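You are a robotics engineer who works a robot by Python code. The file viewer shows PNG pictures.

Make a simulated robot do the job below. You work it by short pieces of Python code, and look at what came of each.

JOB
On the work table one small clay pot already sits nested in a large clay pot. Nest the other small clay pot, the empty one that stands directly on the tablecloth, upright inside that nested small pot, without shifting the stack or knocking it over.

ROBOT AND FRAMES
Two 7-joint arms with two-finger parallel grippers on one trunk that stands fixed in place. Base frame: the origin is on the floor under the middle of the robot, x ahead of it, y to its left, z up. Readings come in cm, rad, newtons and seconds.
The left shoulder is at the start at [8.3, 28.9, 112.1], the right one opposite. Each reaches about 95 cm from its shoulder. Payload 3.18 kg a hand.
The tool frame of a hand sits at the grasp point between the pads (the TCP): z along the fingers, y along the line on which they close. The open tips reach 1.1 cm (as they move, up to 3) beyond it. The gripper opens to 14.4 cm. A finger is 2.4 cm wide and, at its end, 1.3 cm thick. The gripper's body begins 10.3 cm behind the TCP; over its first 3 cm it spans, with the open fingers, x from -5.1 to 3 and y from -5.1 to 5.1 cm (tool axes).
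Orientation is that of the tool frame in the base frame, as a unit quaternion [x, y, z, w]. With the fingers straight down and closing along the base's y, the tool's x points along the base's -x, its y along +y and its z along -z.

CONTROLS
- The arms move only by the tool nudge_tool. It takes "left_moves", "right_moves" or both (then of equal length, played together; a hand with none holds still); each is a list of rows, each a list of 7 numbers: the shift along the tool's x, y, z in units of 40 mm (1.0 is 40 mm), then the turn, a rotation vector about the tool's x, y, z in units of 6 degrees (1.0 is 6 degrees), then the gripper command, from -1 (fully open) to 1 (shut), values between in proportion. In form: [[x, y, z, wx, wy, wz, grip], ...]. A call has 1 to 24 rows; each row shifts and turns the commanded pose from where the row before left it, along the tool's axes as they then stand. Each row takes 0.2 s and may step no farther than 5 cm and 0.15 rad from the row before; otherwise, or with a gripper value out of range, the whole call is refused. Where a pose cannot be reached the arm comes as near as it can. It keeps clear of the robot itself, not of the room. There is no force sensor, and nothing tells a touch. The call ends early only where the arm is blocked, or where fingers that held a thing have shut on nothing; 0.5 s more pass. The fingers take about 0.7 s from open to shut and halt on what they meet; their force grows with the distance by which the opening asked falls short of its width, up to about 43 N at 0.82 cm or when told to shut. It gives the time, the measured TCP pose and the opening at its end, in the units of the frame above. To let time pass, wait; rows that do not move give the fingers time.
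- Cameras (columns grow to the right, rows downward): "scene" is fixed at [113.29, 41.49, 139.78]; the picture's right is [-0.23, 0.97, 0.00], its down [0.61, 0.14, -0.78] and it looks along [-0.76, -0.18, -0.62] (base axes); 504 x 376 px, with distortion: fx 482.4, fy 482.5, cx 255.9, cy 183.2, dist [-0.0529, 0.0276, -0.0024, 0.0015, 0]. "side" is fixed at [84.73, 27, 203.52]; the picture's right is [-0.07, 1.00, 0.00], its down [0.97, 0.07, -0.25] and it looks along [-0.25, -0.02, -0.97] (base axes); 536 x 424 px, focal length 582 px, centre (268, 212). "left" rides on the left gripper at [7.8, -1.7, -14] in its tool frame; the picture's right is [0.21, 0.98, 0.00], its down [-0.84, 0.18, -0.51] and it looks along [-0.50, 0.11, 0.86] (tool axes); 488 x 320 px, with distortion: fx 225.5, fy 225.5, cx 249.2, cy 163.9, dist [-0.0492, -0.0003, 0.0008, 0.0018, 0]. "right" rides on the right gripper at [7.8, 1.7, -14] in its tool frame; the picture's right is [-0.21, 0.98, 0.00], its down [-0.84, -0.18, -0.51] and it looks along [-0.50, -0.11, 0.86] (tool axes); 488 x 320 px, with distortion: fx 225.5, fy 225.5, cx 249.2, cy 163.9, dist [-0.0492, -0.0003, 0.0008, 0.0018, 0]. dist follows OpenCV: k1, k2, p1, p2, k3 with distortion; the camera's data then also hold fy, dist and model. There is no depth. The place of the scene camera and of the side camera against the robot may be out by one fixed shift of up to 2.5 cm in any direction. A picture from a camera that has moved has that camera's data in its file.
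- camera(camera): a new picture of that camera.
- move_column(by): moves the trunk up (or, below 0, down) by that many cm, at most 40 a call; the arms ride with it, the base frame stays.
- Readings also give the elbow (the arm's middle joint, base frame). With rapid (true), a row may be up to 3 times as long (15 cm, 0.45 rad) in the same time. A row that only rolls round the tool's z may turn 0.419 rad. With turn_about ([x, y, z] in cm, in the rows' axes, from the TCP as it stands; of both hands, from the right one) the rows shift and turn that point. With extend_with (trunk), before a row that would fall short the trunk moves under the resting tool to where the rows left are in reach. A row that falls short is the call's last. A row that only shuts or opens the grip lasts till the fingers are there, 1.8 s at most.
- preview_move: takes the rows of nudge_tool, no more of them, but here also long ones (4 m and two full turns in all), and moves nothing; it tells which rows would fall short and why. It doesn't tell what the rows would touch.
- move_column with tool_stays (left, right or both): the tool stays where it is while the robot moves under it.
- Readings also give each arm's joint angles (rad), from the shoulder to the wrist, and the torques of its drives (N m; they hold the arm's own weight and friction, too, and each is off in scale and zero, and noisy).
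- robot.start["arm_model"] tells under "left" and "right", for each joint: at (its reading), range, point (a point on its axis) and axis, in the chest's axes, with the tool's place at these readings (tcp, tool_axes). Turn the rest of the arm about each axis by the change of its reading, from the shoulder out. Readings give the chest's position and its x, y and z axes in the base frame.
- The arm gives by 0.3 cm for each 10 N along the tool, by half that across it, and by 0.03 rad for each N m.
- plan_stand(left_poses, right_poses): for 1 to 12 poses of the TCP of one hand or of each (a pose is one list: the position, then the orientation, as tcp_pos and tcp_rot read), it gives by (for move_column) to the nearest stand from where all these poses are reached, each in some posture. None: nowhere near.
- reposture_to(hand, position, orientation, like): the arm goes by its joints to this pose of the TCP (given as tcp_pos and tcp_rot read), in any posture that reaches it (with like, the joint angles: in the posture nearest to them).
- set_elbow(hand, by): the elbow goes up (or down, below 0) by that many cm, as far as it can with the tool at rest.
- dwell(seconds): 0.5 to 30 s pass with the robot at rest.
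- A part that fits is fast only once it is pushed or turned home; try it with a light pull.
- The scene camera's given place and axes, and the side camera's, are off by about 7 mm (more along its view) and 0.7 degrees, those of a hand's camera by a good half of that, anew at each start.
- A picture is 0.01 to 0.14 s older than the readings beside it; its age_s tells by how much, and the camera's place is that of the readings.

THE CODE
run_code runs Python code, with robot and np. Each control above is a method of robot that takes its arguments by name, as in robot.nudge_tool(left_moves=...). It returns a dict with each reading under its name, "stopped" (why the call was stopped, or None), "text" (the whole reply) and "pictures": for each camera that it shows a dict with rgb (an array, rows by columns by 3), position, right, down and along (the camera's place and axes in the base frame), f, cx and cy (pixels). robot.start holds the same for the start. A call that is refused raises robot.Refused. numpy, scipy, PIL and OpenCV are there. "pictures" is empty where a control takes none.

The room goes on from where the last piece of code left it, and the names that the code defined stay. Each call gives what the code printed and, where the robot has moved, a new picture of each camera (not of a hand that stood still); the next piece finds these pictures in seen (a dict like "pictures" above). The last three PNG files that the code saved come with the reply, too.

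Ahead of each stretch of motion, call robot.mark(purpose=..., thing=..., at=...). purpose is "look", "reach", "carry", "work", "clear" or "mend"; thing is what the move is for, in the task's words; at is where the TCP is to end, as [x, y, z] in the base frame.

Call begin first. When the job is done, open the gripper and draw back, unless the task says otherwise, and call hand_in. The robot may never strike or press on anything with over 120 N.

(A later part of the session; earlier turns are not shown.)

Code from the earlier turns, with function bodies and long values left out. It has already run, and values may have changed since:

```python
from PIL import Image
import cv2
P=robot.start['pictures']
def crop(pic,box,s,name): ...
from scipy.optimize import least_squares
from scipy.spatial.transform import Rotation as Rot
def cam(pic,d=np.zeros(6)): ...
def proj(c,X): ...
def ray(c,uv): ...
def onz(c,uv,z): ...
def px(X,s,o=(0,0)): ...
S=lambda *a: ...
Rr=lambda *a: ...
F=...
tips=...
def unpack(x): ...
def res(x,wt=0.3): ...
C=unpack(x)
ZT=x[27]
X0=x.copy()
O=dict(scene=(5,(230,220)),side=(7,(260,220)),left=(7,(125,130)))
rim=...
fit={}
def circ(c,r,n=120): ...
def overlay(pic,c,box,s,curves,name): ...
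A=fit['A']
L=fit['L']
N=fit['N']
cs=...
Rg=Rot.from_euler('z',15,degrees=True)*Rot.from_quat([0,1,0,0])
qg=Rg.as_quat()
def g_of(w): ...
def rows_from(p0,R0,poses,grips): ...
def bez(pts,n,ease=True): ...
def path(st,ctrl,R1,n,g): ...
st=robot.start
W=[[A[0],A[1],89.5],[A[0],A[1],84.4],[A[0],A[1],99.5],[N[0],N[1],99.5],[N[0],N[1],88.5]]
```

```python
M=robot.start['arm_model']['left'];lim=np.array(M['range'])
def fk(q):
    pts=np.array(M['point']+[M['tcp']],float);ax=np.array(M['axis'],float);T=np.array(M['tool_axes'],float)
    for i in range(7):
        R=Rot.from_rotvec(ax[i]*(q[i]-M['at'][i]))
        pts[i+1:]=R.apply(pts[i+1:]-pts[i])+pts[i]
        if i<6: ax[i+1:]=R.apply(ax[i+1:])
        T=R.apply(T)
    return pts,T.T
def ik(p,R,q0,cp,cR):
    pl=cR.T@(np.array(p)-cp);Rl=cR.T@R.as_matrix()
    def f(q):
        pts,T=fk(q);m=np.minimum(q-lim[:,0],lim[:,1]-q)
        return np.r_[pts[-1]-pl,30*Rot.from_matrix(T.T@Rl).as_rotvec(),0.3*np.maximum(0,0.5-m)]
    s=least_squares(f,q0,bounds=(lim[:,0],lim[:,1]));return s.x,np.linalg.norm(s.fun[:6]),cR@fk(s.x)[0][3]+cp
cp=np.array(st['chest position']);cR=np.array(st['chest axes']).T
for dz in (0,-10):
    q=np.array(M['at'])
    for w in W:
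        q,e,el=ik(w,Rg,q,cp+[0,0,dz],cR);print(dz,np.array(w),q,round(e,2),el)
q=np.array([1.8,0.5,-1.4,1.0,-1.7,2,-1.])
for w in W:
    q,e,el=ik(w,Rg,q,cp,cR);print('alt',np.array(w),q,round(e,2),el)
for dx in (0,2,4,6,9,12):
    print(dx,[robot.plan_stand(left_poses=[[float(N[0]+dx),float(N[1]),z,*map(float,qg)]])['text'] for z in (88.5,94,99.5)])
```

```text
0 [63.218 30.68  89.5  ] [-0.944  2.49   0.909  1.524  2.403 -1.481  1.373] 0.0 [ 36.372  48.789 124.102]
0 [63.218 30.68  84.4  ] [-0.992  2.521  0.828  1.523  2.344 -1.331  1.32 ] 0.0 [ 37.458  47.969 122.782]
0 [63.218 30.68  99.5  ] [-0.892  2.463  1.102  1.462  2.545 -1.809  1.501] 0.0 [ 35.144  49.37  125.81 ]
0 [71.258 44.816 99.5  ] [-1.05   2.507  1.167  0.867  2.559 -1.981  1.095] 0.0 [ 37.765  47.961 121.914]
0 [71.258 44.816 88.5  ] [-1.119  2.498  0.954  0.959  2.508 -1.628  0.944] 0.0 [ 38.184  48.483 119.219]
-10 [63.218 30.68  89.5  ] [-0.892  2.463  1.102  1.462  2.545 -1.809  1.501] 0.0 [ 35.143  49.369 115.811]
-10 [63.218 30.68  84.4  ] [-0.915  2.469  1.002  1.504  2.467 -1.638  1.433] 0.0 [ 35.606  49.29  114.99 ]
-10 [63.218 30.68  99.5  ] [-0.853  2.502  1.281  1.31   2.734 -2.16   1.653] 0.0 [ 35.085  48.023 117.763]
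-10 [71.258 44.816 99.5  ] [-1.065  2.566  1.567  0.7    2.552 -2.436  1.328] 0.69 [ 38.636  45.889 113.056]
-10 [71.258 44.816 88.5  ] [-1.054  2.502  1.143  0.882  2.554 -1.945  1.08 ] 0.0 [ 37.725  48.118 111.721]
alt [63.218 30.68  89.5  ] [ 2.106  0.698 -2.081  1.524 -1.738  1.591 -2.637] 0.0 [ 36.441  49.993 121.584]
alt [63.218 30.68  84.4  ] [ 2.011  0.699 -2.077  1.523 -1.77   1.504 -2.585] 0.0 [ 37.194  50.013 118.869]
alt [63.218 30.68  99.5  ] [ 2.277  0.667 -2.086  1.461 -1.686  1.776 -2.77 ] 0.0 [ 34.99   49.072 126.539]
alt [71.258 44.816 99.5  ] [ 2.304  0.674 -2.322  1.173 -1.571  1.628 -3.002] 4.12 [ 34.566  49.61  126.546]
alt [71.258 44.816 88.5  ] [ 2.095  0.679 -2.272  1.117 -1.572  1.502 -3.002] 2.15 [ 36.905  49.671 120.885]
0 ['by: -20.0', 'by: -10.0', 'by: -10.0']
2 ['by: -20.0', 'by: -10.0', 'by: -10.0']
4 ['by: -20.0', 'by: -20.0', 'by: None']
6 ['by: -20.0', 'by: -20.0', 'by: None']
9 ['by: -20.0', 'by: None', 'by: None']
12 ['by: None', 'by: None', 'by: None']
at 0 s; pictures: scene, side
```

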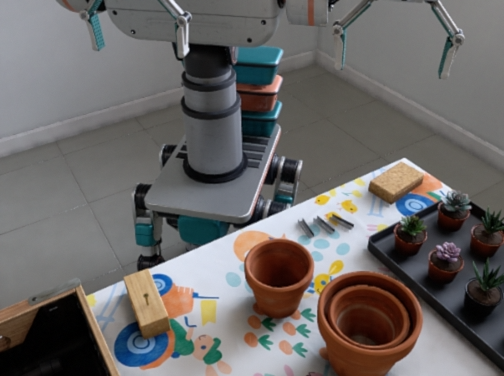

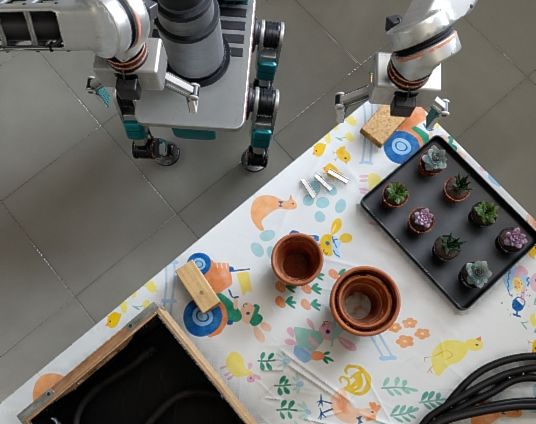

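```python
robot.mark(purpose="reach",thing="empty small clay pot on the tablecloth",at=[float(A[0]),float(A[1]),84.4])
st=robot.move_column(by=-10);print(st['text'])
cp=np.array(st['chest position']);cR=np.array(st['chest axes']).T
q=np.array(st['left_joint angles'])
for w in W:
    q,e,el=ik(w,Rg,q,cp,cR);print(np.array(w),q,round(e,2),el)
for dx in (0,2,3,5):
    W2=[[w[0]+dx,w[1],w[2]] for w in W]
    print(dx,robot.preview_move(left_moves=rows_from(st['left_tcp_pos'],Rot.from_quat(st['left_tcp_rot']),[(w,Rg) for w in W2],[-1]*5))['text'])
```

```text
time_s: 2.0
left_tcp_pos: [43.04, 43.7, 96.36]
left_tcp_rot: [-0.001, 0.999, 0.001, -0.035]
left_width: 14.42
left_joint angles: [0.66, 2.257, 0.061, 2.149, 2.855, -1.772, 1.028]
left_joint torques: [6.0, 14.79, 8.58, -3.74, 0.01, -0.21, 0.13]
left_elbow: [13.87, 56.72, 124.7]
right_tcp_pos: [42.0, 1.84, 98.68]
right_tcp_rot: [0.0, 1.0, -0.001, 0.0]
right_width: 14.36
right_joint angles: [2.602, 0.157, -1.429, 1.869, -1.641, 1.974, -2.026]
right_joint torques: [19.26, 5.64, 8.08, -2.91, -0.01, 0.31, -0.02]
right_elbow: [45.69, -31.54, 120.84]
trunk travel left (down, up): [-10.4, 26.6]
chest position: [12.91, -0.02, 102.46]
chest axes: [[0.8811, 0.0, -0.4728], [0.0, 1.0, -0.0002], [0.4728, 0.0001, 0.8811]]
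the left hand was carried 1.3 cm aside
[63.218 30.68  89.5  ] [-0.68   2.293  1.386  1.726  2.519 -2.02   1.797] 0.0 [ 39.186  54.134 111.198]
[63.218 30.68  84.4  ] [-0.698  2.284  1.278  1.769  2.395 -1.845  1.715] 0.0 [ 39.228  54.405 110.341]
[63.218 30.68  99.5  ] [-0.504  2.364  1.379  1.578  2.778 -2.234  1.865] 0.0 [ 38.579  52.191 116.266]
[71.258 44.816 99.5  ] [-0.62   2.369  1.432  1.087  2.696 -2.412  1.504] 0.0 [ 40.174  52.033 113.604]
[71.258 44.816 88.5  ] [-0.721  2.275  1.322  1.273  2.468 -2.046  1.336] 0.0 [ 39.185  54.619 109.826]
0 every row is in reach
2 every row is in reach
3 every row is in reach
5 every row is in reach
at 2 s; pictures: scene, right, left, side
```

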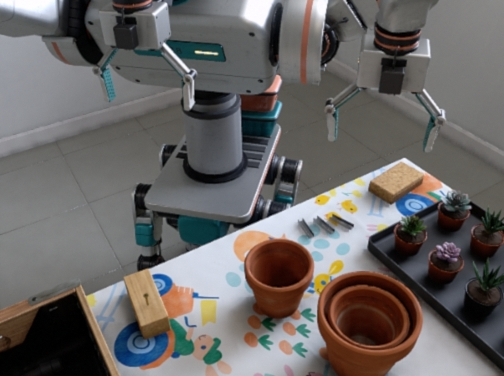

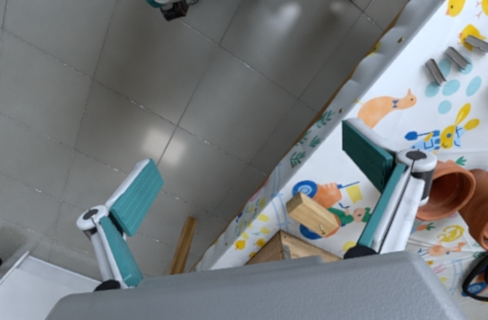

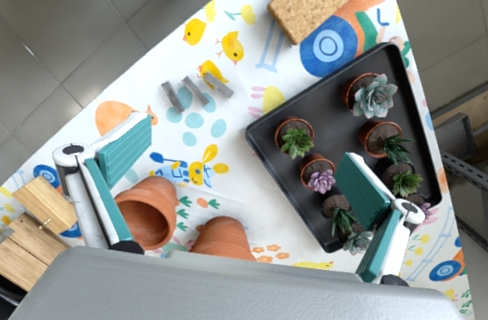

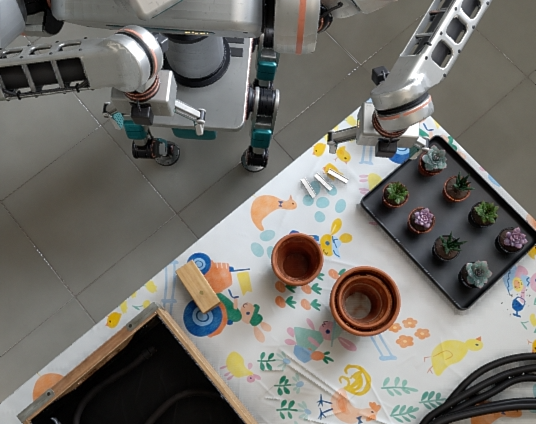

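```python
P1=dict(seen);st1=st
rows=path(st,[[A[0]-2,A[1]+1,96],[A[0],A[1],88.5]],Rg,11,-1)
print(robot.preview_move(left_moves=rows)['text'])
robot.mark(purpose="reach",thing="empty small clay pot on the tablecloth",at=[float(A[0]),float(A[1]),88.5])
st=robot.nudge_tool(left_moves=rows);print(st['text']);st2=st
```

```text
every row is in reach
time_s: 4.8
left_tcp_pos: [63.24, 30.66, 88.47]
left_tcp_rot: [-0.132, 0.991, 0.0, -0.004]
left_width: 14.42
left_joint angles: [-0.375, 2.396, 0.913, 1.73, 2.555, -1.658, 1.529]
left_joint torques: [15.91, 5.12, 11.29, -1.93, -0.12, 0.07, 0.11]
left_elbow: [37.61, 51.65, 118.8]
right_tcp_pos: [41.95, 1.83, 98.67]
right_tcp_rot: [0.0, 1.0, -0.001, 0.0]
right_width: 14.36
right_joint angles: [2.599, 0.157, -1.431, 1.868, -1.641, 1.972, -2.028]
right_joint torques: [19.03, 6.28, 7.52, -3.04, -0.11, 0.28, -0.02]
right_elbow: [45.69, -31.54, 120.84]
left joints allow a turn about the tool's z of: [5.236, -1.571]
trunk travel left (down, up): [-10.4, 26.6]
chest position: [12.89, 0.04, 102.61]
chest axes: [[0.8828, -0.0001, -0.4698], [0.0, 1.0, -0.0001], [0.4698, 0.0, 0.8828]]
at 5 s; pictures: scene, left, side
```

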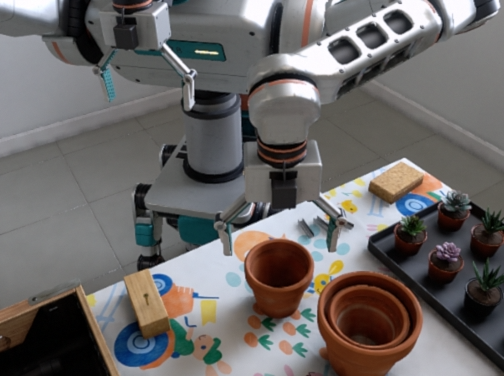

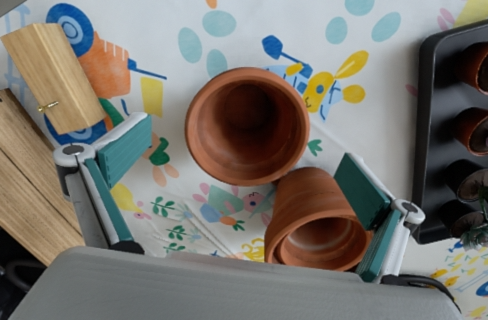

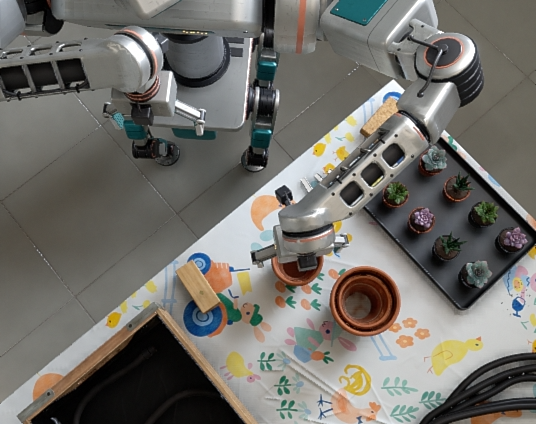

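```python
P2=dict(seen);dl=X0[12:18]
def fing(st,ext=1.1,w=None):
    w=st['left_width'] if w is None else w
    p=np.array(st['left_tcp_pos']);R=Rot.from_quat(st['left_tcp_rot']);o=[]
    for s in (-1,1):
        for t in np.linspace(-1.2,1.2,9): o+= [[t,s*w/2,ext],[t,s*(w/2+1.3),ext]]
        for t in np.linspace(0,6,16): o+=[[1.2,s*w/2,ext-t],[-1.2,s*w/2,ext-t]]
    return p+R.apply(o)
cs=[circ(A[:3]-[0,0,.3],5.5),circ(A[:3]-[0,0,.3],4.7),fing(st),circ(N[:3],N[3]),circ(L[:3],L[3])]
overlay(P2['left'],cam(P2['left'],dl),(90,30,410,290),4,cs,'a.png')
overlay(P2['scene'],C['scene'],(200,190,360,330),7,cs,'b.png')
crop(P2['left'],(0,0,488,320),3,'c.png')
```

```text
at 5 s; pictures: a.png, b.png, c.png
```

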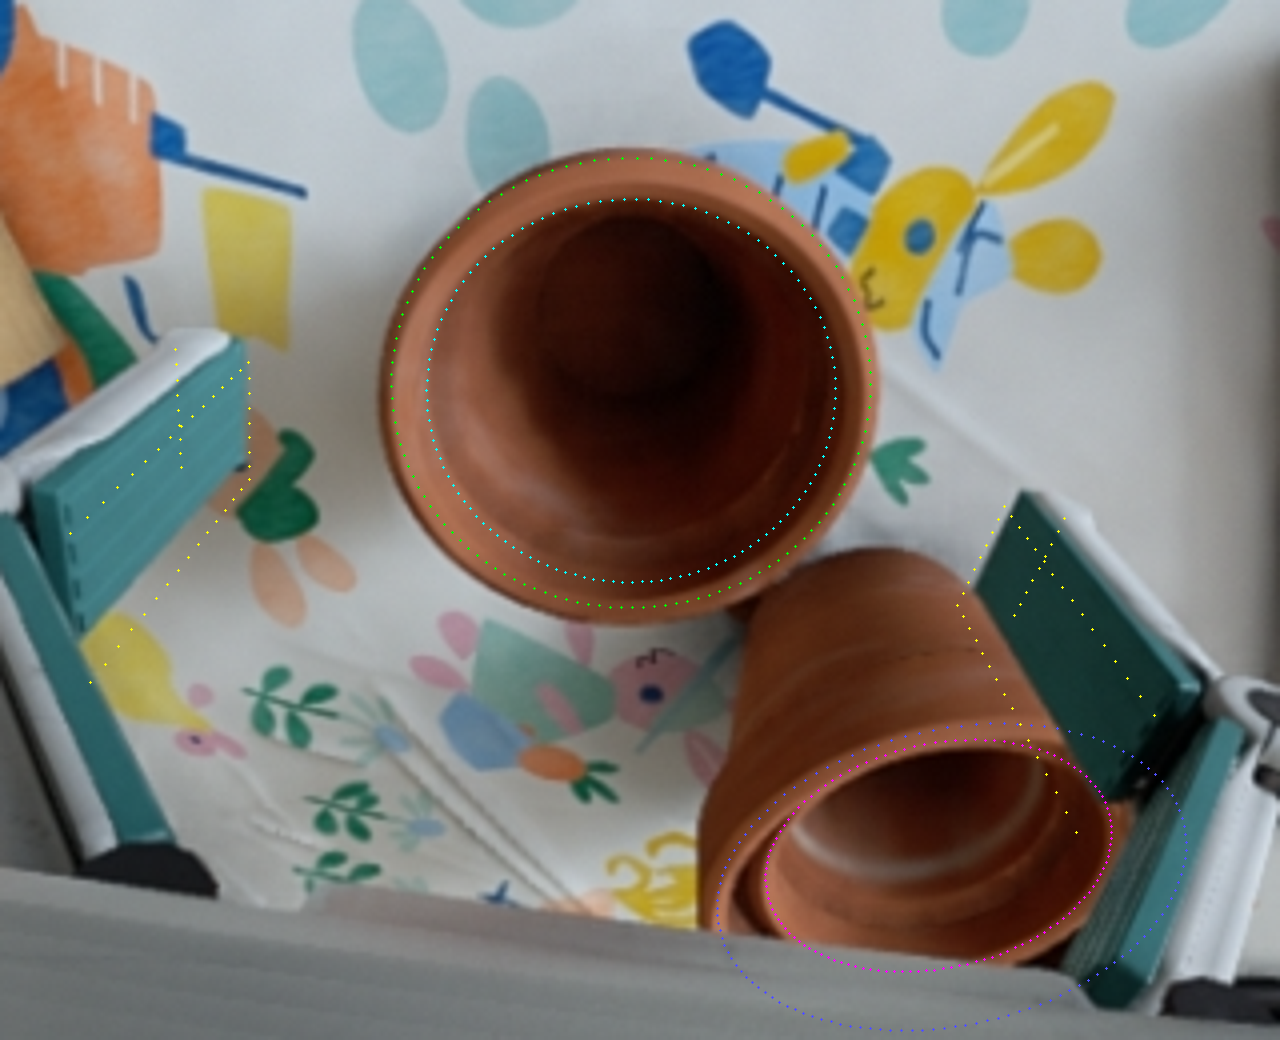

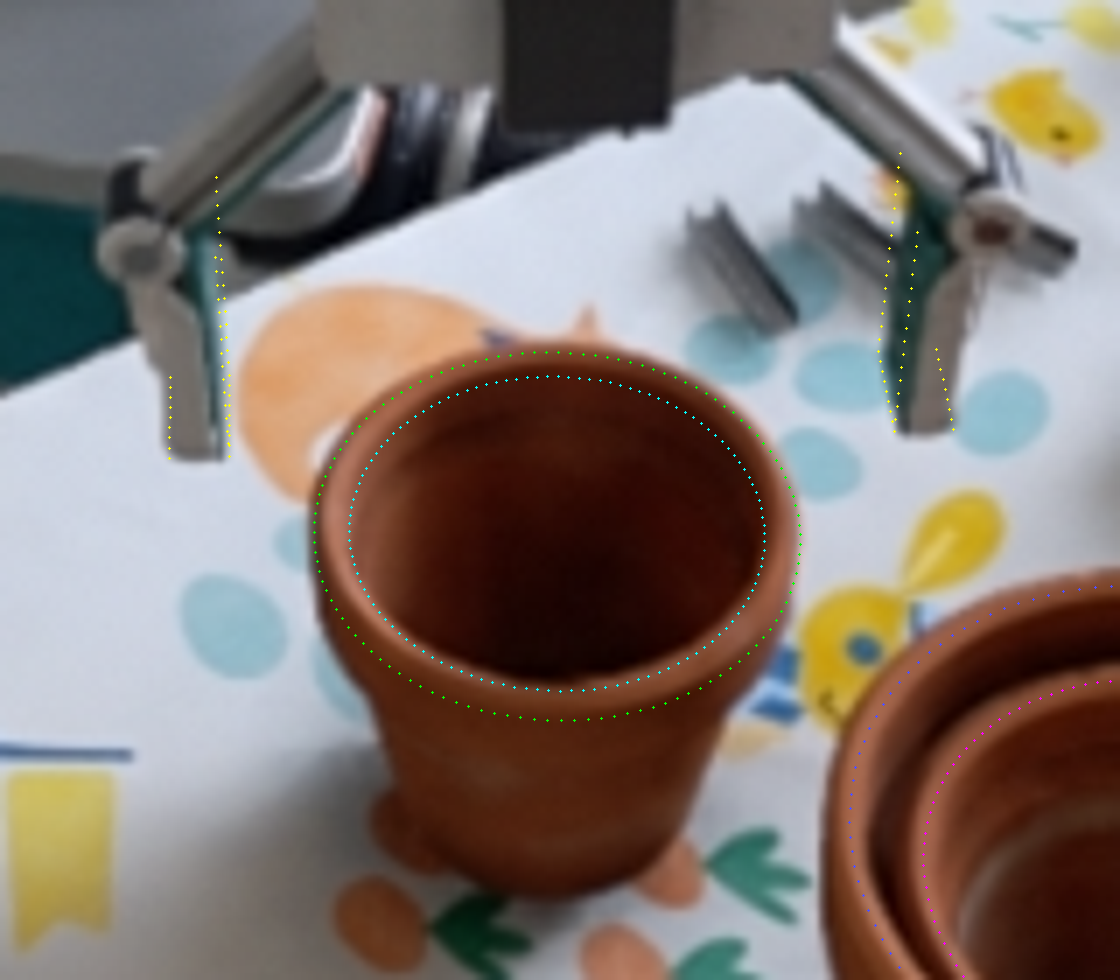

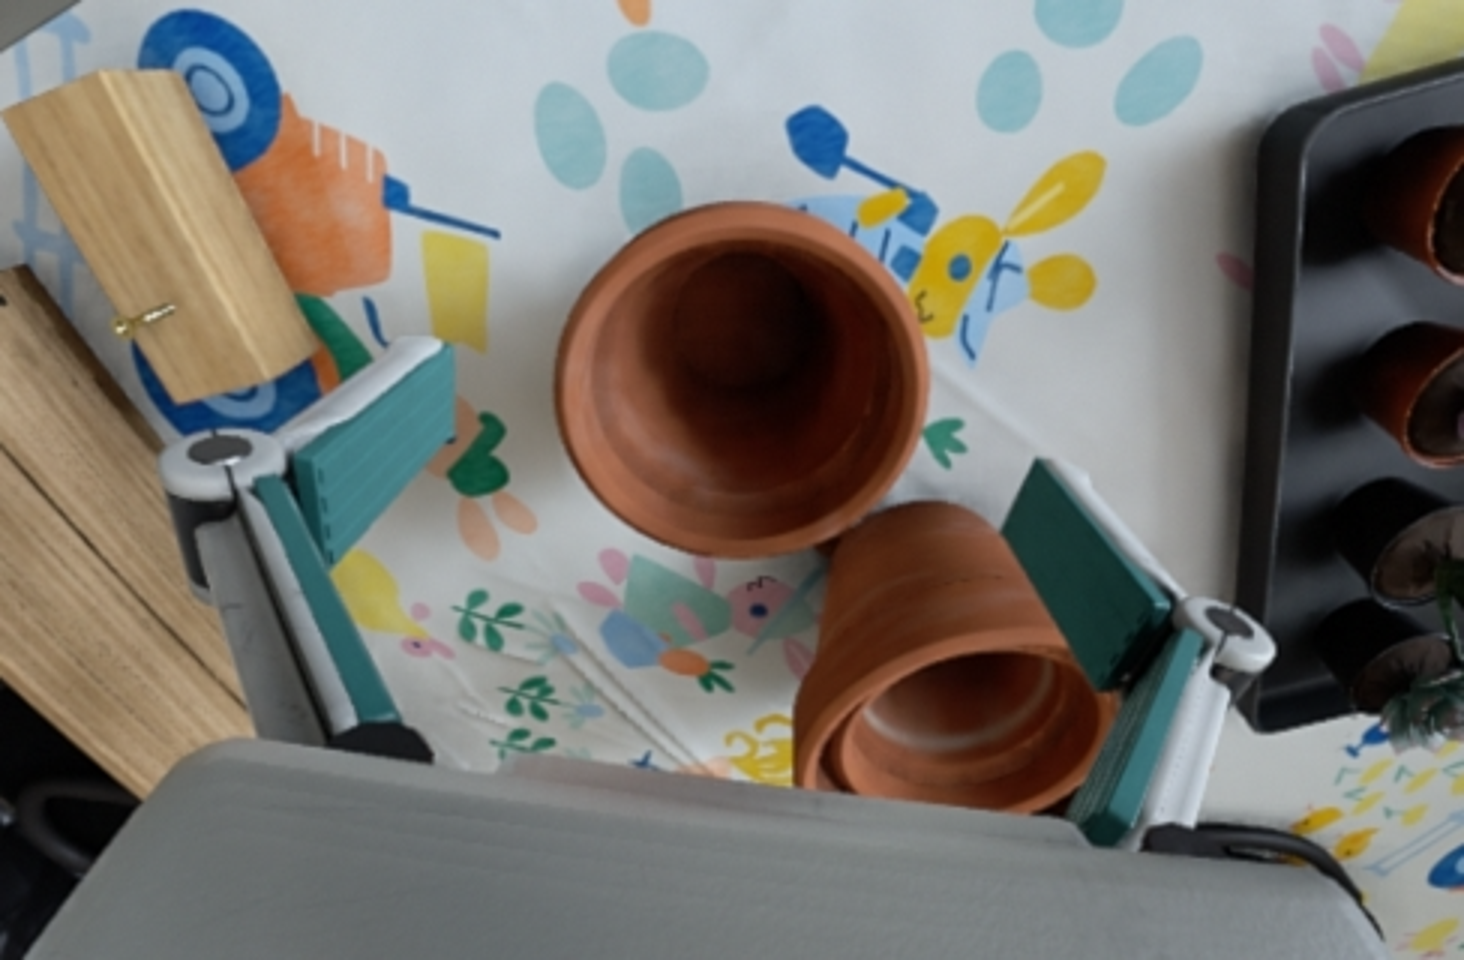

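```python
F2=[dict(f) for f in F]
F2[0]['l2']=S(959,267);F2[1]['l2']=S(1158,80);F2[3]['l2']=S(1009,91);F2[8]['l2']=S(212,87)
F2[4].pop('scene')
F2+=[dict(side=S(984,995),l2=S(759,610)),dict(side=S(771,748),scene=S(699,838),l2=S(570,135)),dict(side=S(802,706),l2=S(658,70)),
dict(side=S(749,807),scene=S(656,893),right=Rr(470,793),l2=S(499,235)),dict(side=S(954,1068),l2=S(684,662)),
dict(side=S(1036,714),left=S(682,411),right=Rr(936,542),l2=S(1062,282))]
a4=lambda *a:px(a,4,(90,30)); b7=lambda *a:px(a,7,(200,190))
silA=dict(l2=[a4(*p) for p in [(630,147),(480,195),(379,390),(450,560),(630,625),(800,568),(880,390),(800,215)]],
 scene=[b7(*p) for p in [(555,340),(400,385),(308,530),(700,380),(801,530)]],
 side=[px(p,*O['side']) for p in [(265,88),(80,275),(265,461),(444,272),(135,145),(135,405),(395,400)]],
 left=[px(p,*O['left']) for p in [(106,295),(175,425),(320,473),(435,425)]])
def T(st,v): return np.array(st['left_tcp_pos'])+Rot.from_quat(st['left_tcp_rot']).apply(v)
nF=len(F2)
def un2(x):
    C=unpack(x);e=x[28+2*nF:]
    C['l2f']=cam(P2['left'],x[12:18]);C['l2']=cam(P2['left'],x[12:18]+e[:6]);C['left']=cam(P['left'],x[12:18]+e[6:12]);return C,e
def res2(x):
    C,e=un2(x);z=x[27];r=[]
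    for j,f in enumerate(F2):
        X=np.r_[x[28+2*j:30+2*j],z]
        for n,uv in f.items(): r+=list((proj(C[n],X)[0]-uv)/0.5)
    hw,ext,h=e[12:15]
    for v,uv in [((hw,-h,ext),a4(245,340)),((-hw,-h,ext),a4(246,466)),((hw,h,ext),a4(1022,491)),((-hw,h,ext),a4(973,592))]:
        r+=list((proj(C['l2f'],T(st2,v))[0]-uv)/0.8)
    for v,uv in [((-hw,-h,ext),b7(225,459)),((-hw,h,ext),b7(898,433))]:
        r+=list((proj(C['scene'],T(st2,v))[0]-uv)/0.8)
    q=e[15:19]
    for n,p in silA.items(): r+=list((np.linalg.norm(onz(C[n],p,q[2])[:,:2]-q[:2],axis=1)-q[3])/(0.05 if n=='l2' else 0.12))
    for X,f in tips:
        for n,uv in f.items(): r+=list((proj(C[n],X+[0.9,0,0])[0]-uv)*0.3)
    for i in range(4):
        k=1 if i<2 else 0.55
        r+=list(x[6*i:6*i+3]/(0.5*k))+list(x[6*i+3:6*i+6]/(0.008*k))
    r+=list(x[24:27]/1.3)+list(e[:12]/np.tile([.06,.06,.06,.002,.002,.002],2))+[(hw-1.2)/.15,(ext-1.1)/.1,(h-7.2)/.1]
    return np.array(r)
x0=np.r_[X0[:28],np.concatenate([onz(C['side'],f['side'],ZT)[0,:2] for f in F2]),np.zeros(12),1.2,1.1,7.2,A[:3],5.5]
sol=least_squares(res2,x0);x=sol.x;C2,e=un2(x)
print(x[:24].reshape(4,6),x[24:28],e,sol.cost,np.abs(sol.fun).max())
print(np.sqrt(np.diag(np.linalg.inv(sol.jac.T@sol.jac)))[-4:])
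fit2={}
for k,d in rim.items():
    def rr(q):
        return np.concatenate([np.linalg.norm(onz(C2[n],px(p,*O[n]),q[2])[:,:2]-q[:2],axis=1)-q[3] for n,p in d.items()])
    s=least_squares(rr,[65,33,84,5]);fit2[k]=s.x;print(k,s.x,np.std(s.fun))
```

```text
[[ 0.273 -0.442  0.941 -0.002 -0.006  0.013]
 [-0.232  0.22  -0.89  -0.002  0.003 -0.004]
 [ 0.258  0.151 -0.096 -0.007  0.001  0.002]
 [ 0.059  0.326  0.063  0.001  0.004  0.004]] [ 0.274 -1.505  0.345 74.535] [ 0.028  0.028 -0.053  0.     0.001  0.    -0.026 -0.028  0.039 -0.001 -0.001 -0.     1.218  1.109  7.232 63.537 30.658 84.124  5.514] 43.07596333786972 2.2718566012544557
[0.071 0.06  0.133 0.033]
A [63.387 30.689 83.916  5.086] 0.10055864032883825
L [71.309 44.641 86.481  6.504] 0.11281142076666491
N [71.379 44.684 85.343  5.007] 0.1173087027669543
at 5 s; pictures: none, as the robot has not moved
```

```python
G=[63.5,30.66,84.9]
robot.mark(purpose="reach",thing="empty small clay pot on the tablecloth",at=G)
rows=path(st,[G],Rg,4,-1)
for r,w in zip(rows,[14.0,13.6,13.1,12.6]): r[6]=g_of(w)
rows+=[[0,0,0,0,0,0,g_of(11.6)],[0,0,0,0,0,0,g_of(10.35)]]
st=robot.nudge_tool(left_moves=rows);print(st['text']);st3=st
```

```text
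time_s: 6.9
left_tcp_pos: [63.47, 30.53, 85.11]
left_tcp_rot: [-0.131, 0.991, 0.002, 0.002]
left_width: 10.92
left_joint angles: [-0.426, 2.395, 0.894, 1.759, 2.463, -1.567, 1.52]
left_joint torques: [15.73, 5.46, 10.68, -1.83, 0.02, -0.05, 0.11]
left_elbow: [38.13, 51.89, 117.1]
right_tcp_pos: [41.8, 1.9, 98.58]
right_tcp_rot: [0.0, 1.0, -0.001, 0.0]
right_width: 14.36
right_joint angles: [2.599, 0.157, -1.431, 1.868, -1.641, 1.972, -2.028]
right_joint torques: [18.19, 6.13, 7.38, -2.9, -0.13, 0.2, 0.03]
right_elbow: [45.69, -31.54, 120.84]
left joints allow a turn about the tool's z of: [5.061, -1.745]
trunk travel left (down, up): [-10.4, 26.6]
chest position: [12.87, 0.03, 102.62]
chest axes: [[0.883, 0.0, -0.4694], [0.0, 1.0, 0.0], [0.4694, 0.0, 0.883]]
at 7 s; pictures: scene, left, side
```

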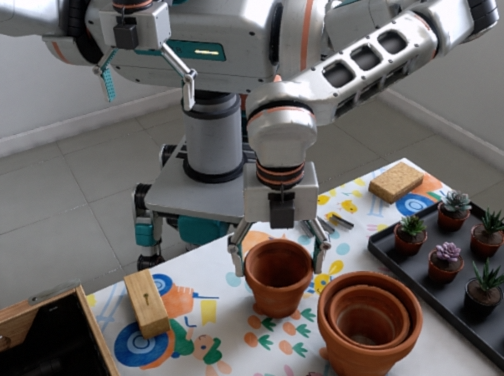

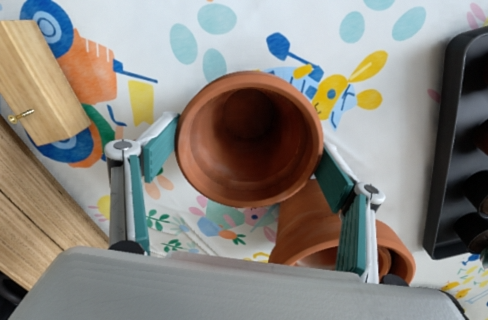

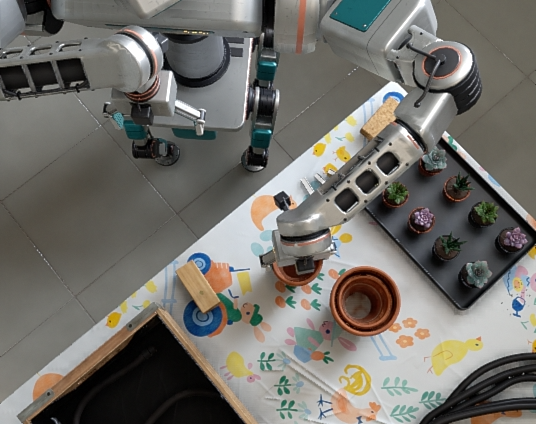

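```python
P3=dict(seen);dl=x[12:18].copy();A2=e[15:19].copy();N2=fit2['N'];L2=fit2['L']
cs=[circ(A2[:3],A2[3]),circ([A2[0],A2[1],74.5],3.3),fing(st,2.1),circ(N2[:3],N2[3]),circ(L2[:3],L2[3])]
overlay(P3['left'],cam(P3['left'],dl),(100,30,420,290),4,cs,'a.png')
overlay(P3['scene'],C2['scene'],(200,190,360,330),7,cs,'b.png')
crop(P3['scene'],(220,220,340,330),9,'c.png')
```

```text
at 7 s; pictures: a.png, b.png, c.png
```

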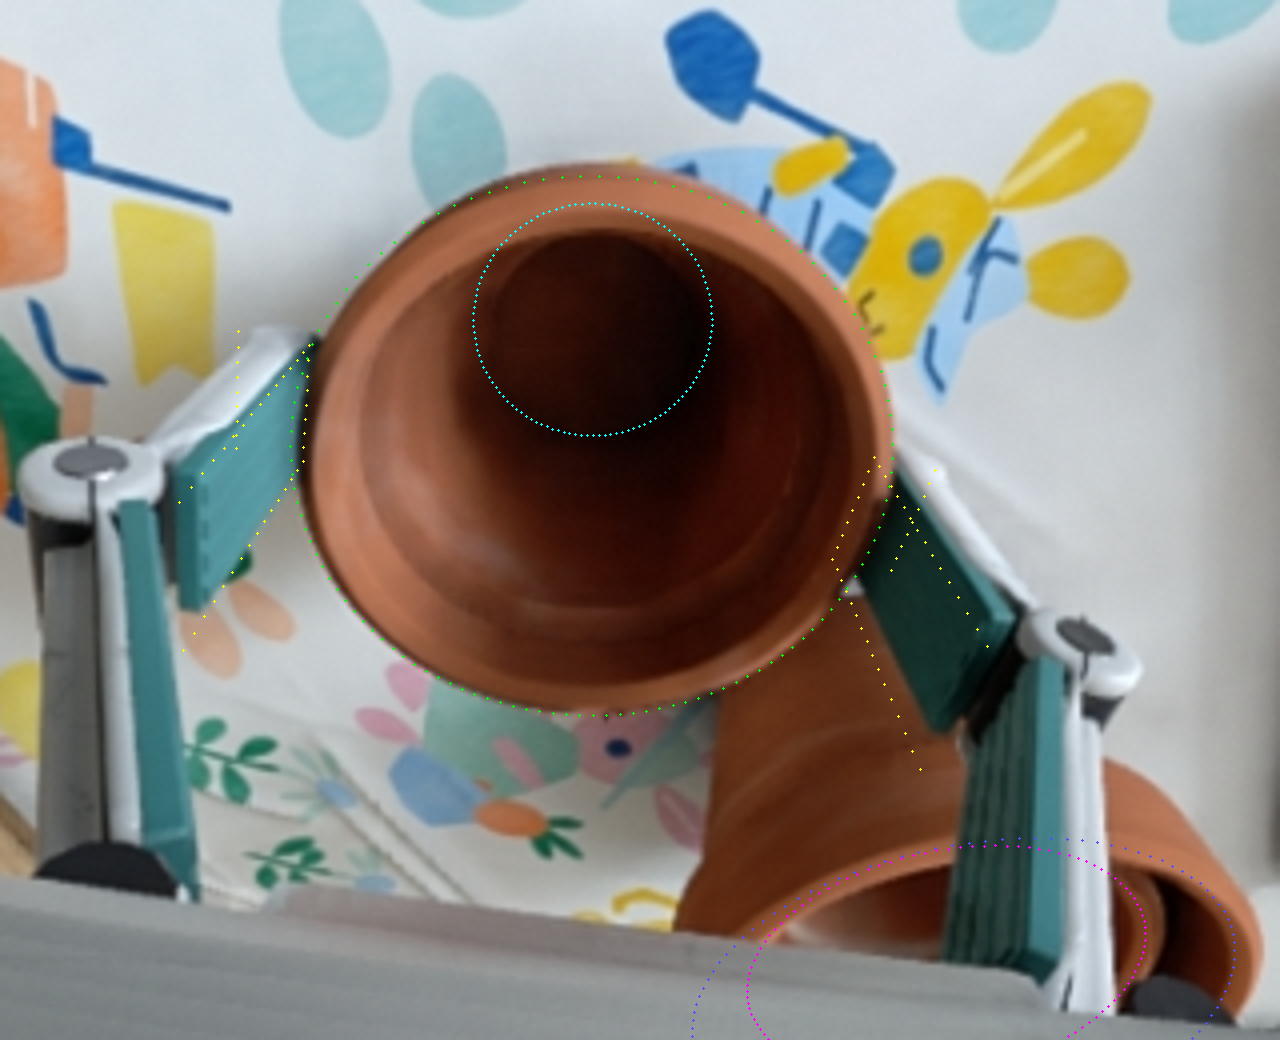

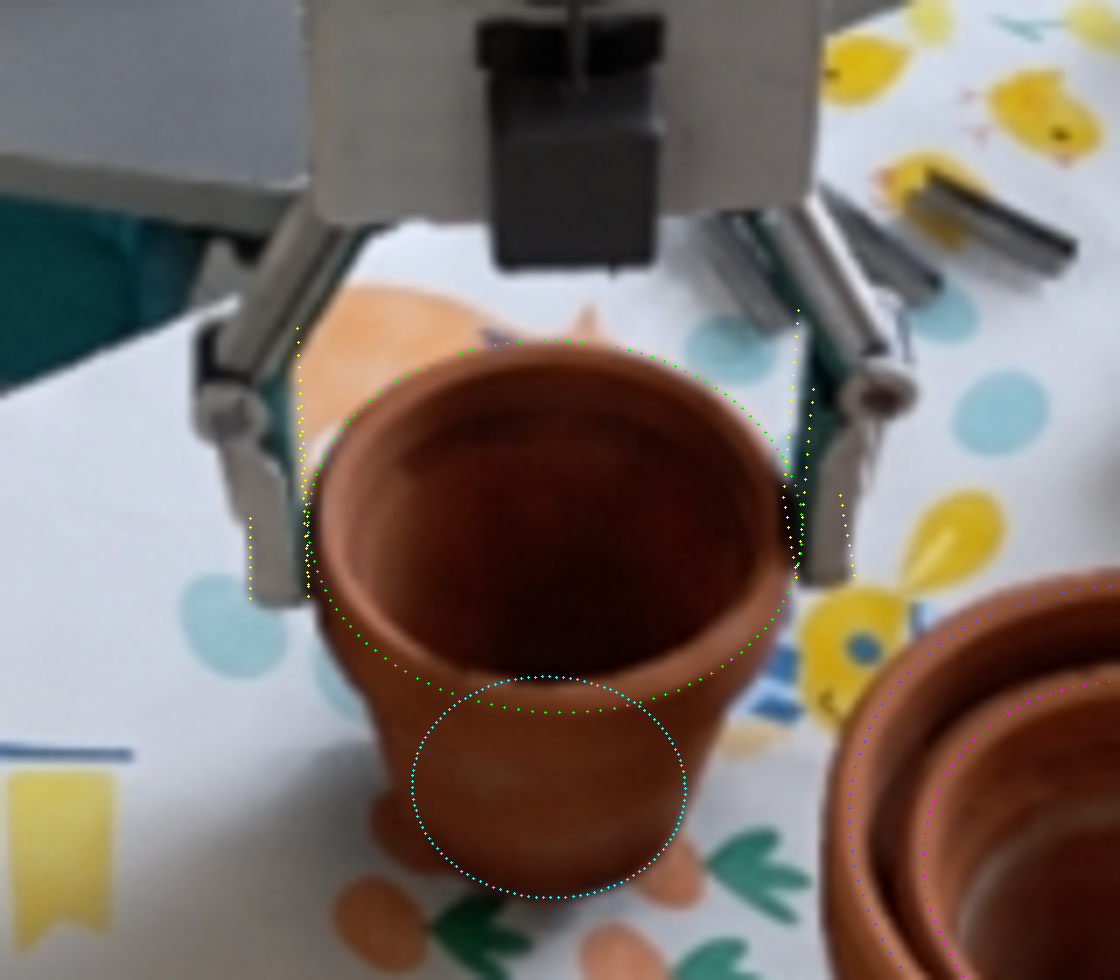

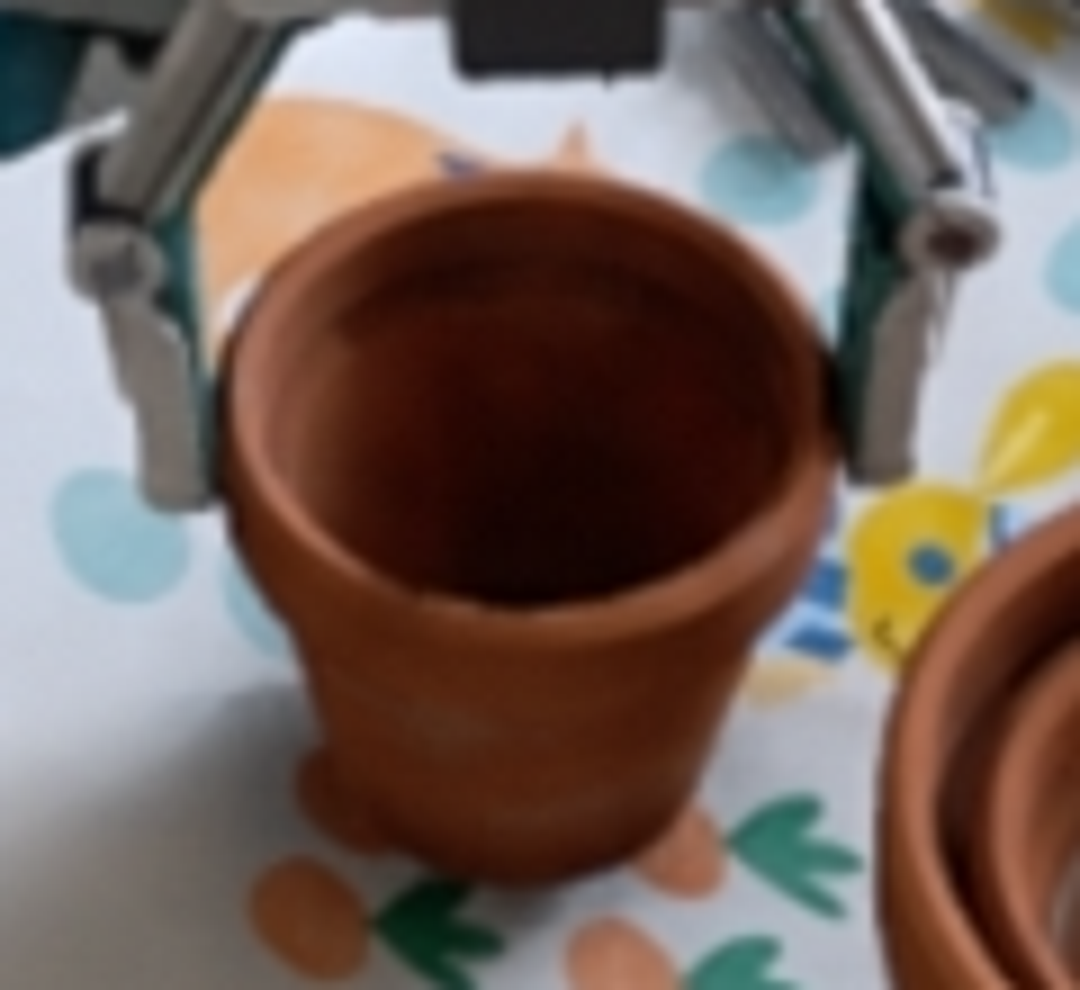

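```python
gh=g_of(10.35)
p0=np.array(st['left_tcp_pos']);E=[float(N2[0]),float(N2[1]),99.3]
ctrl=[[p0[0],p0[1],98],[p0[0],p0[1],102],[E[0]-1,E[1]-2,101.5],E]
ps,_=bez([p0]+ctrl,60)
cl=[]
for p in ps:
    h=86.7+1-(p[2]-10.55)
    if h>0: cl.append(np.hypot(*(p[:2]-L2[:2]))-7-min(5.5,3.3+0.3*h))
print('least side clearance',min(cl))
rows=path(st,ctrl,Rg,15,gh)
t=robot.preview_move(left_moves=rows)['text'];print(t)
if min(cl)>2 and 'every row' in t:
    robot.mark(purpose="carry",thing="empty small clay pot",at=E)
    st=robot.nudge_tool(left_moves=rows);print(st['text']);st4=st
```

```text
least side clearance 3.441945298048908
every row is in reach
time_s: 10.4
left_tcp_pos: [71.32, 44.89, 98.97]
left_tcp_rot: [-0.131, 0.991, -0.002, 0.001]
left_width: 10.92
left_joint angles: [-0.428, 2.409, 1.037, 1.1, 2.756, -2.131, 1.272]
left_joint torques: [20.05, 8.02, 11.73, -2.34, -0.21, 0.06, 0.04]
left_elbow: [38.54, 51.32, 117.93]
right_tcp_pos: [41.85, 1.93, 98.57]
right_tcp_rot: [0.0, 1.0, -0.001, 0.0]
right_width: 14.36
right_joint angles: [2.604, 0.157, -1.428, 1.868, -1.641, 1.976, -2.028]
right_joint torques: [18.4, 6.07, 7.41, -2.96, -0.13, 0.2, 0.0]
right_elbow: [45.69, -31.54, 120.84]
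left joints allow a turn about the tool's z of: [4.887, -1.92]
trunk travel left (down, up): [-10.4, 26.6]
chest position: [12.97, 0.04, 102.38]
chest axes: [[0.8807, -0.0002, -0.4736], [0.0, 1.0, -0.0003], [0.4736, 0.0003, 0.8807]]
at 10 s; pictures: scene, left, side
```

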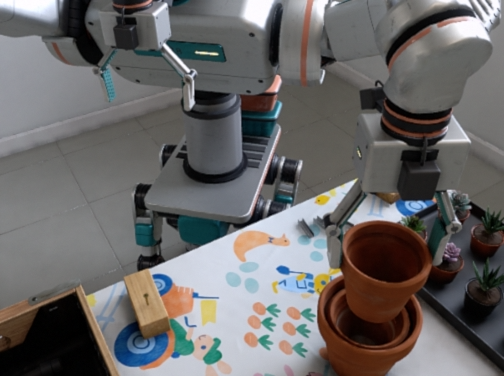

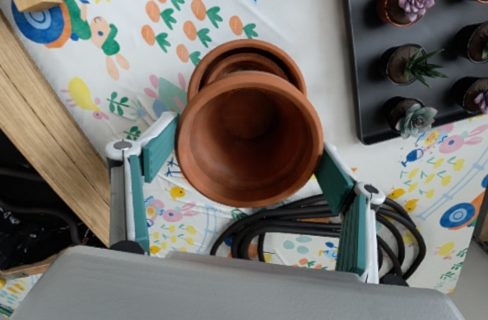

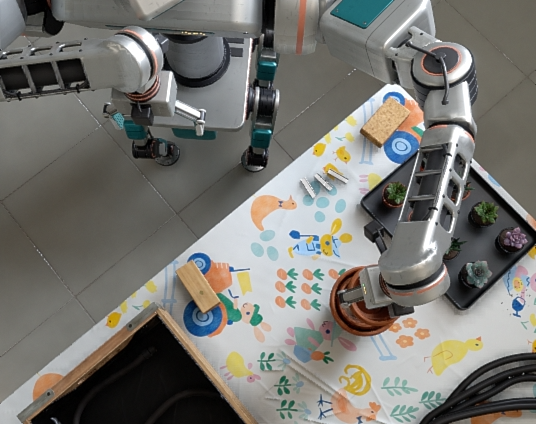

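```python
P4=dict(seen);p=np.array(st['left_tcp_pos'])
cs=[circ(p-[0,0,1.0],5.5),circ(p-[0,0,10.55],3.3),fing(st,2.25),circ(N2[:3],N2[3]),circ(L2[:3],L2[3]),circ(L2[:3]-[0,0,.1],7.0)]
overlay(P4['left'],cam(P4['left'],dl),(150,20,350,220),6,cs,'a.png')
overlay(P4['scene'],C2['scene'],(300,200,470,376),6,cs,'b.png')
crop(P['scene'],(310,262,430,376),9,'c.png')
```

```text
at 10 s; pictures: a.png, b.png, c.png
```

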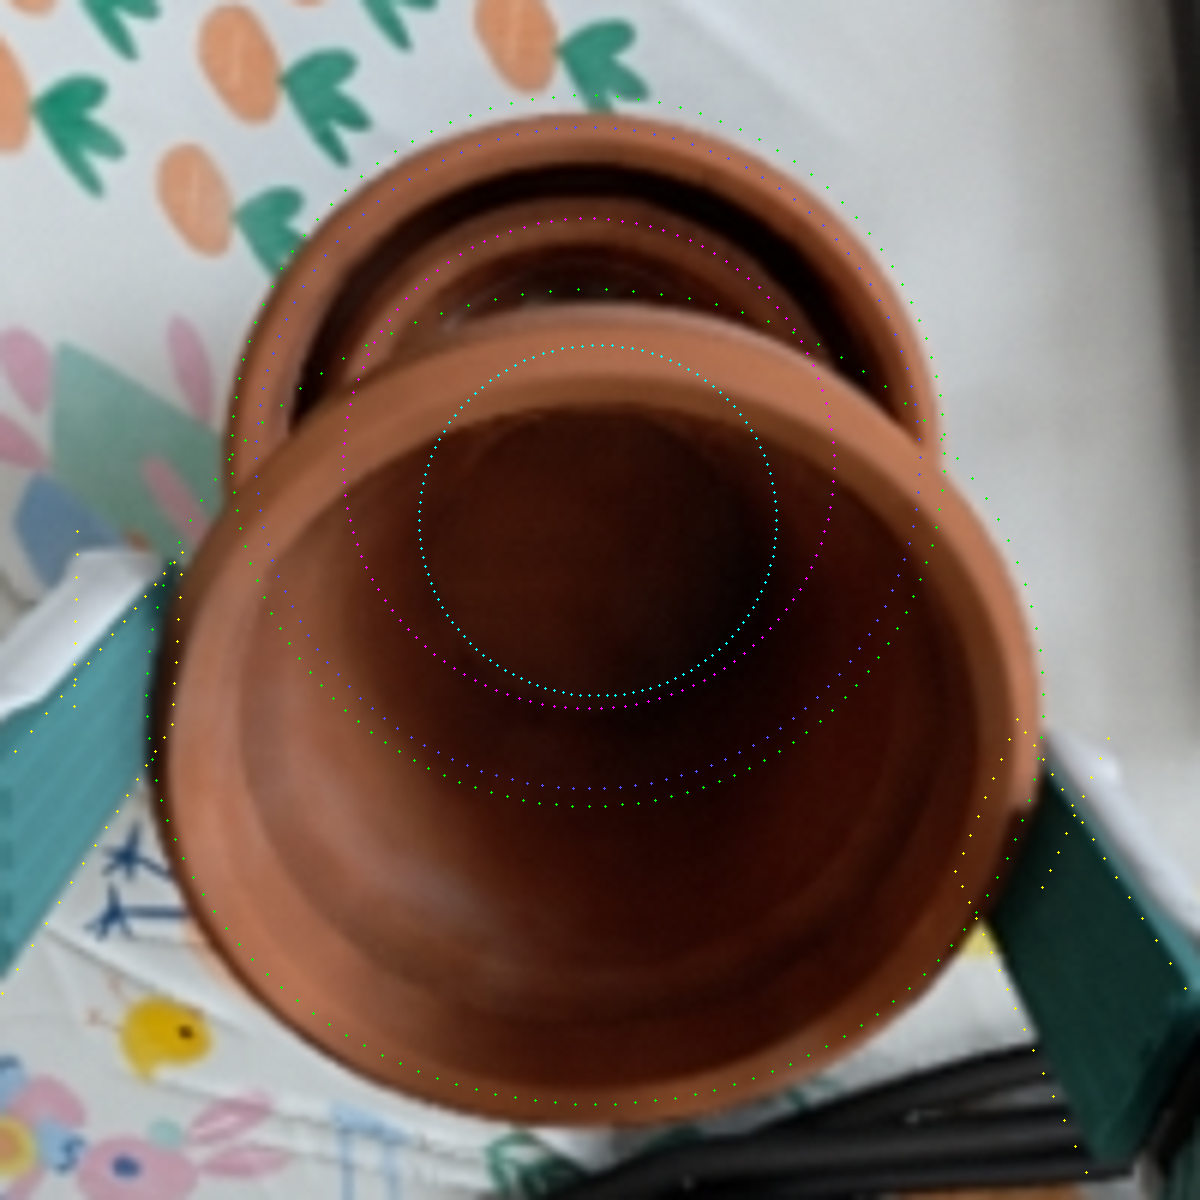

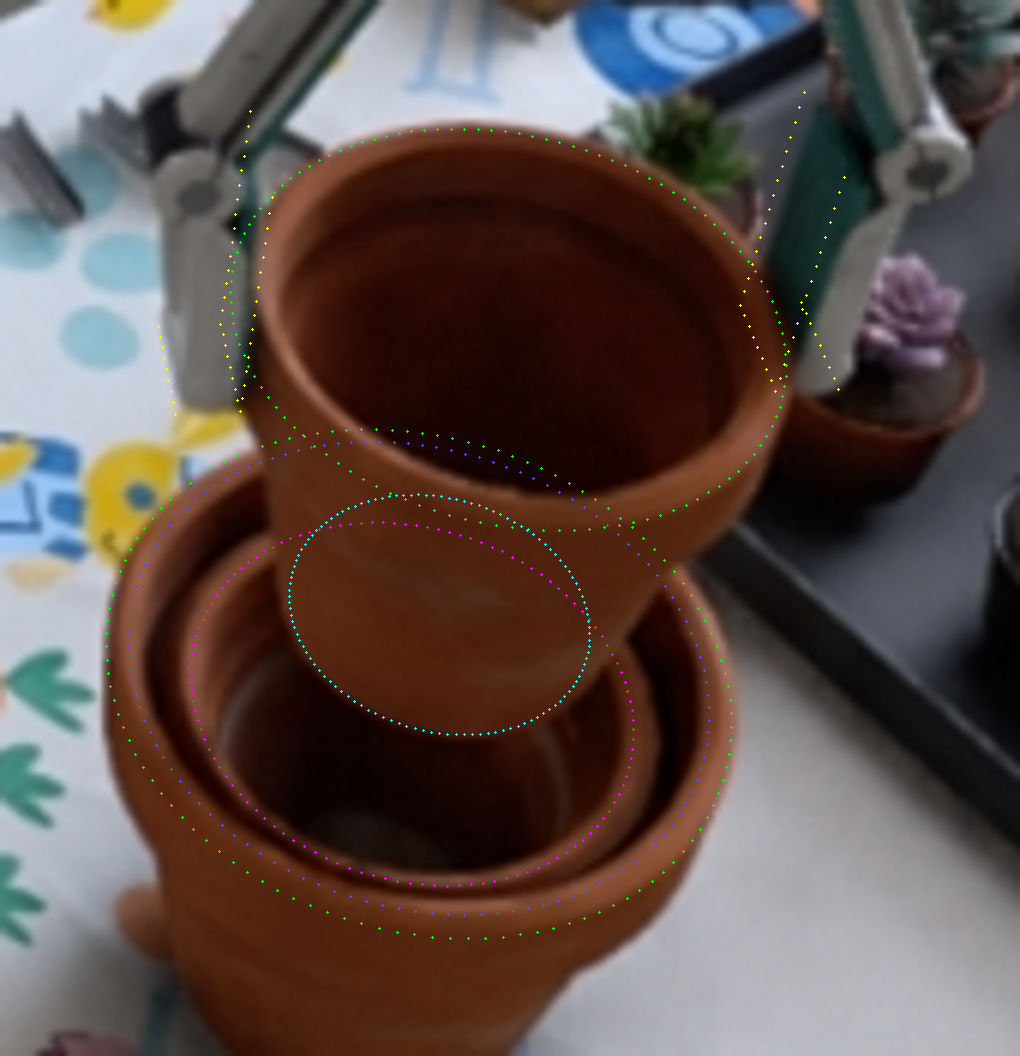

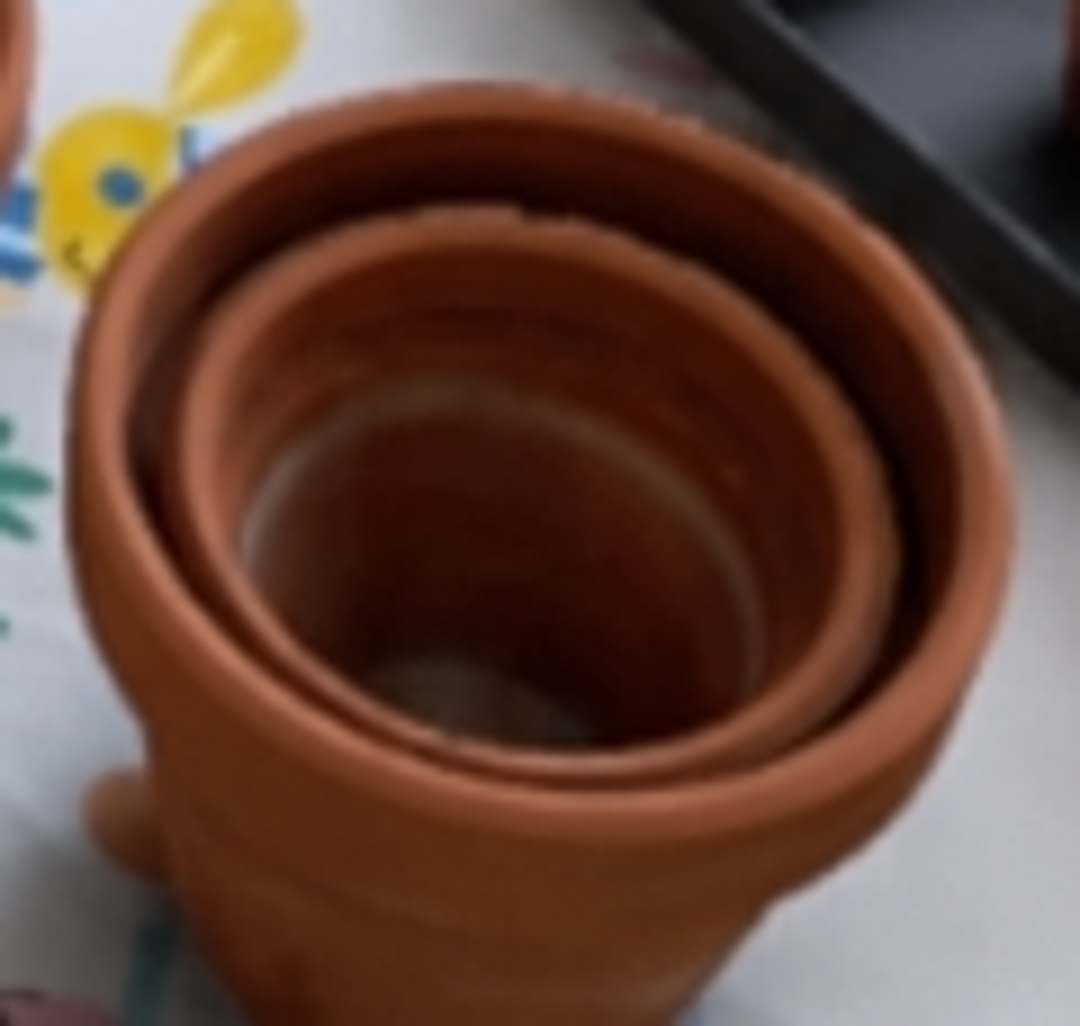

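```python
def bright(pic,g=0.55):
    q=dict(pic);q['rgb']=(255*(pic['rgb']/255.)**g).astype(np.uint8);return q
s6=lambda *a:px(a,6,(300,200))
ax=np.array([71.3,45.03]);zb=p[2]-10.55
c=C2['scene']
def tang(pts):
    # cone r=r0+k*(z-zb) tangent to the rays
    def f(q):
        o=[]
        for uv in pts:
            z=np.linspace(zb-3,zb+12,600);r=ray(c,uv)[0];X=c['p']+r*((z-c['p'][2])/r[2])[:,None]
            o.append(np.min(np.linalg.norm(X[:,:2]-ax-[0,q[2]],axis=1)-q[0]-q[1]*(z-zb)))
        return o
    s=least_squares(f,[3.3,.2,0]);return s.x,s.fun
print(tang([s6(685,570),s6(655,607),s6(625,645),s6(268,480),s6(275,570),s6(280,620)]))
crop(bright(P4['scene']),(330,210,440,335),9,'a.png')
crop(bright(P4['left']),(165,60,335,220),7,'b.png')
for z in (76.2,76.7,77.2):
    X=onz(C2['side'],[px(a,*O['side']) for a in [(597,598),(779,598),(688,506),(688,692)]],z);print(z,X.mean(0),np.linalg.norm(X-X.mean(0),axis=1))
    X=onz(C2['scene'],[px(a,9,(310,262)) for a in [(370,675),(450,655),(530,680),(595,735)]],z);print(np.linalg.norm(X[:,:2]-N2[:2],axis=1))
```

```text
(array([3.674, 0.18 , 0.025]), array([ 0.085, -0.003, -0.082, -0.062,  0.02 ,  0.042]))
76.2 [71.356 44.721 76.2  ] [2.81  2.811 2.841 2.856]
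[2.841 3.089 3.088 3.039]
76.7 [71.409 44.646 76.7  ] [2.799 2.8   2.83  2.845]
[2.574 2.742 2.747 2.779]
77.2 [71.462 44.571 77.2  ] [2.788 2.788 2.819 2.833]
[2.328 2.398 2.409 2.539]
at 10 s; pictures: a.png, b.png
```

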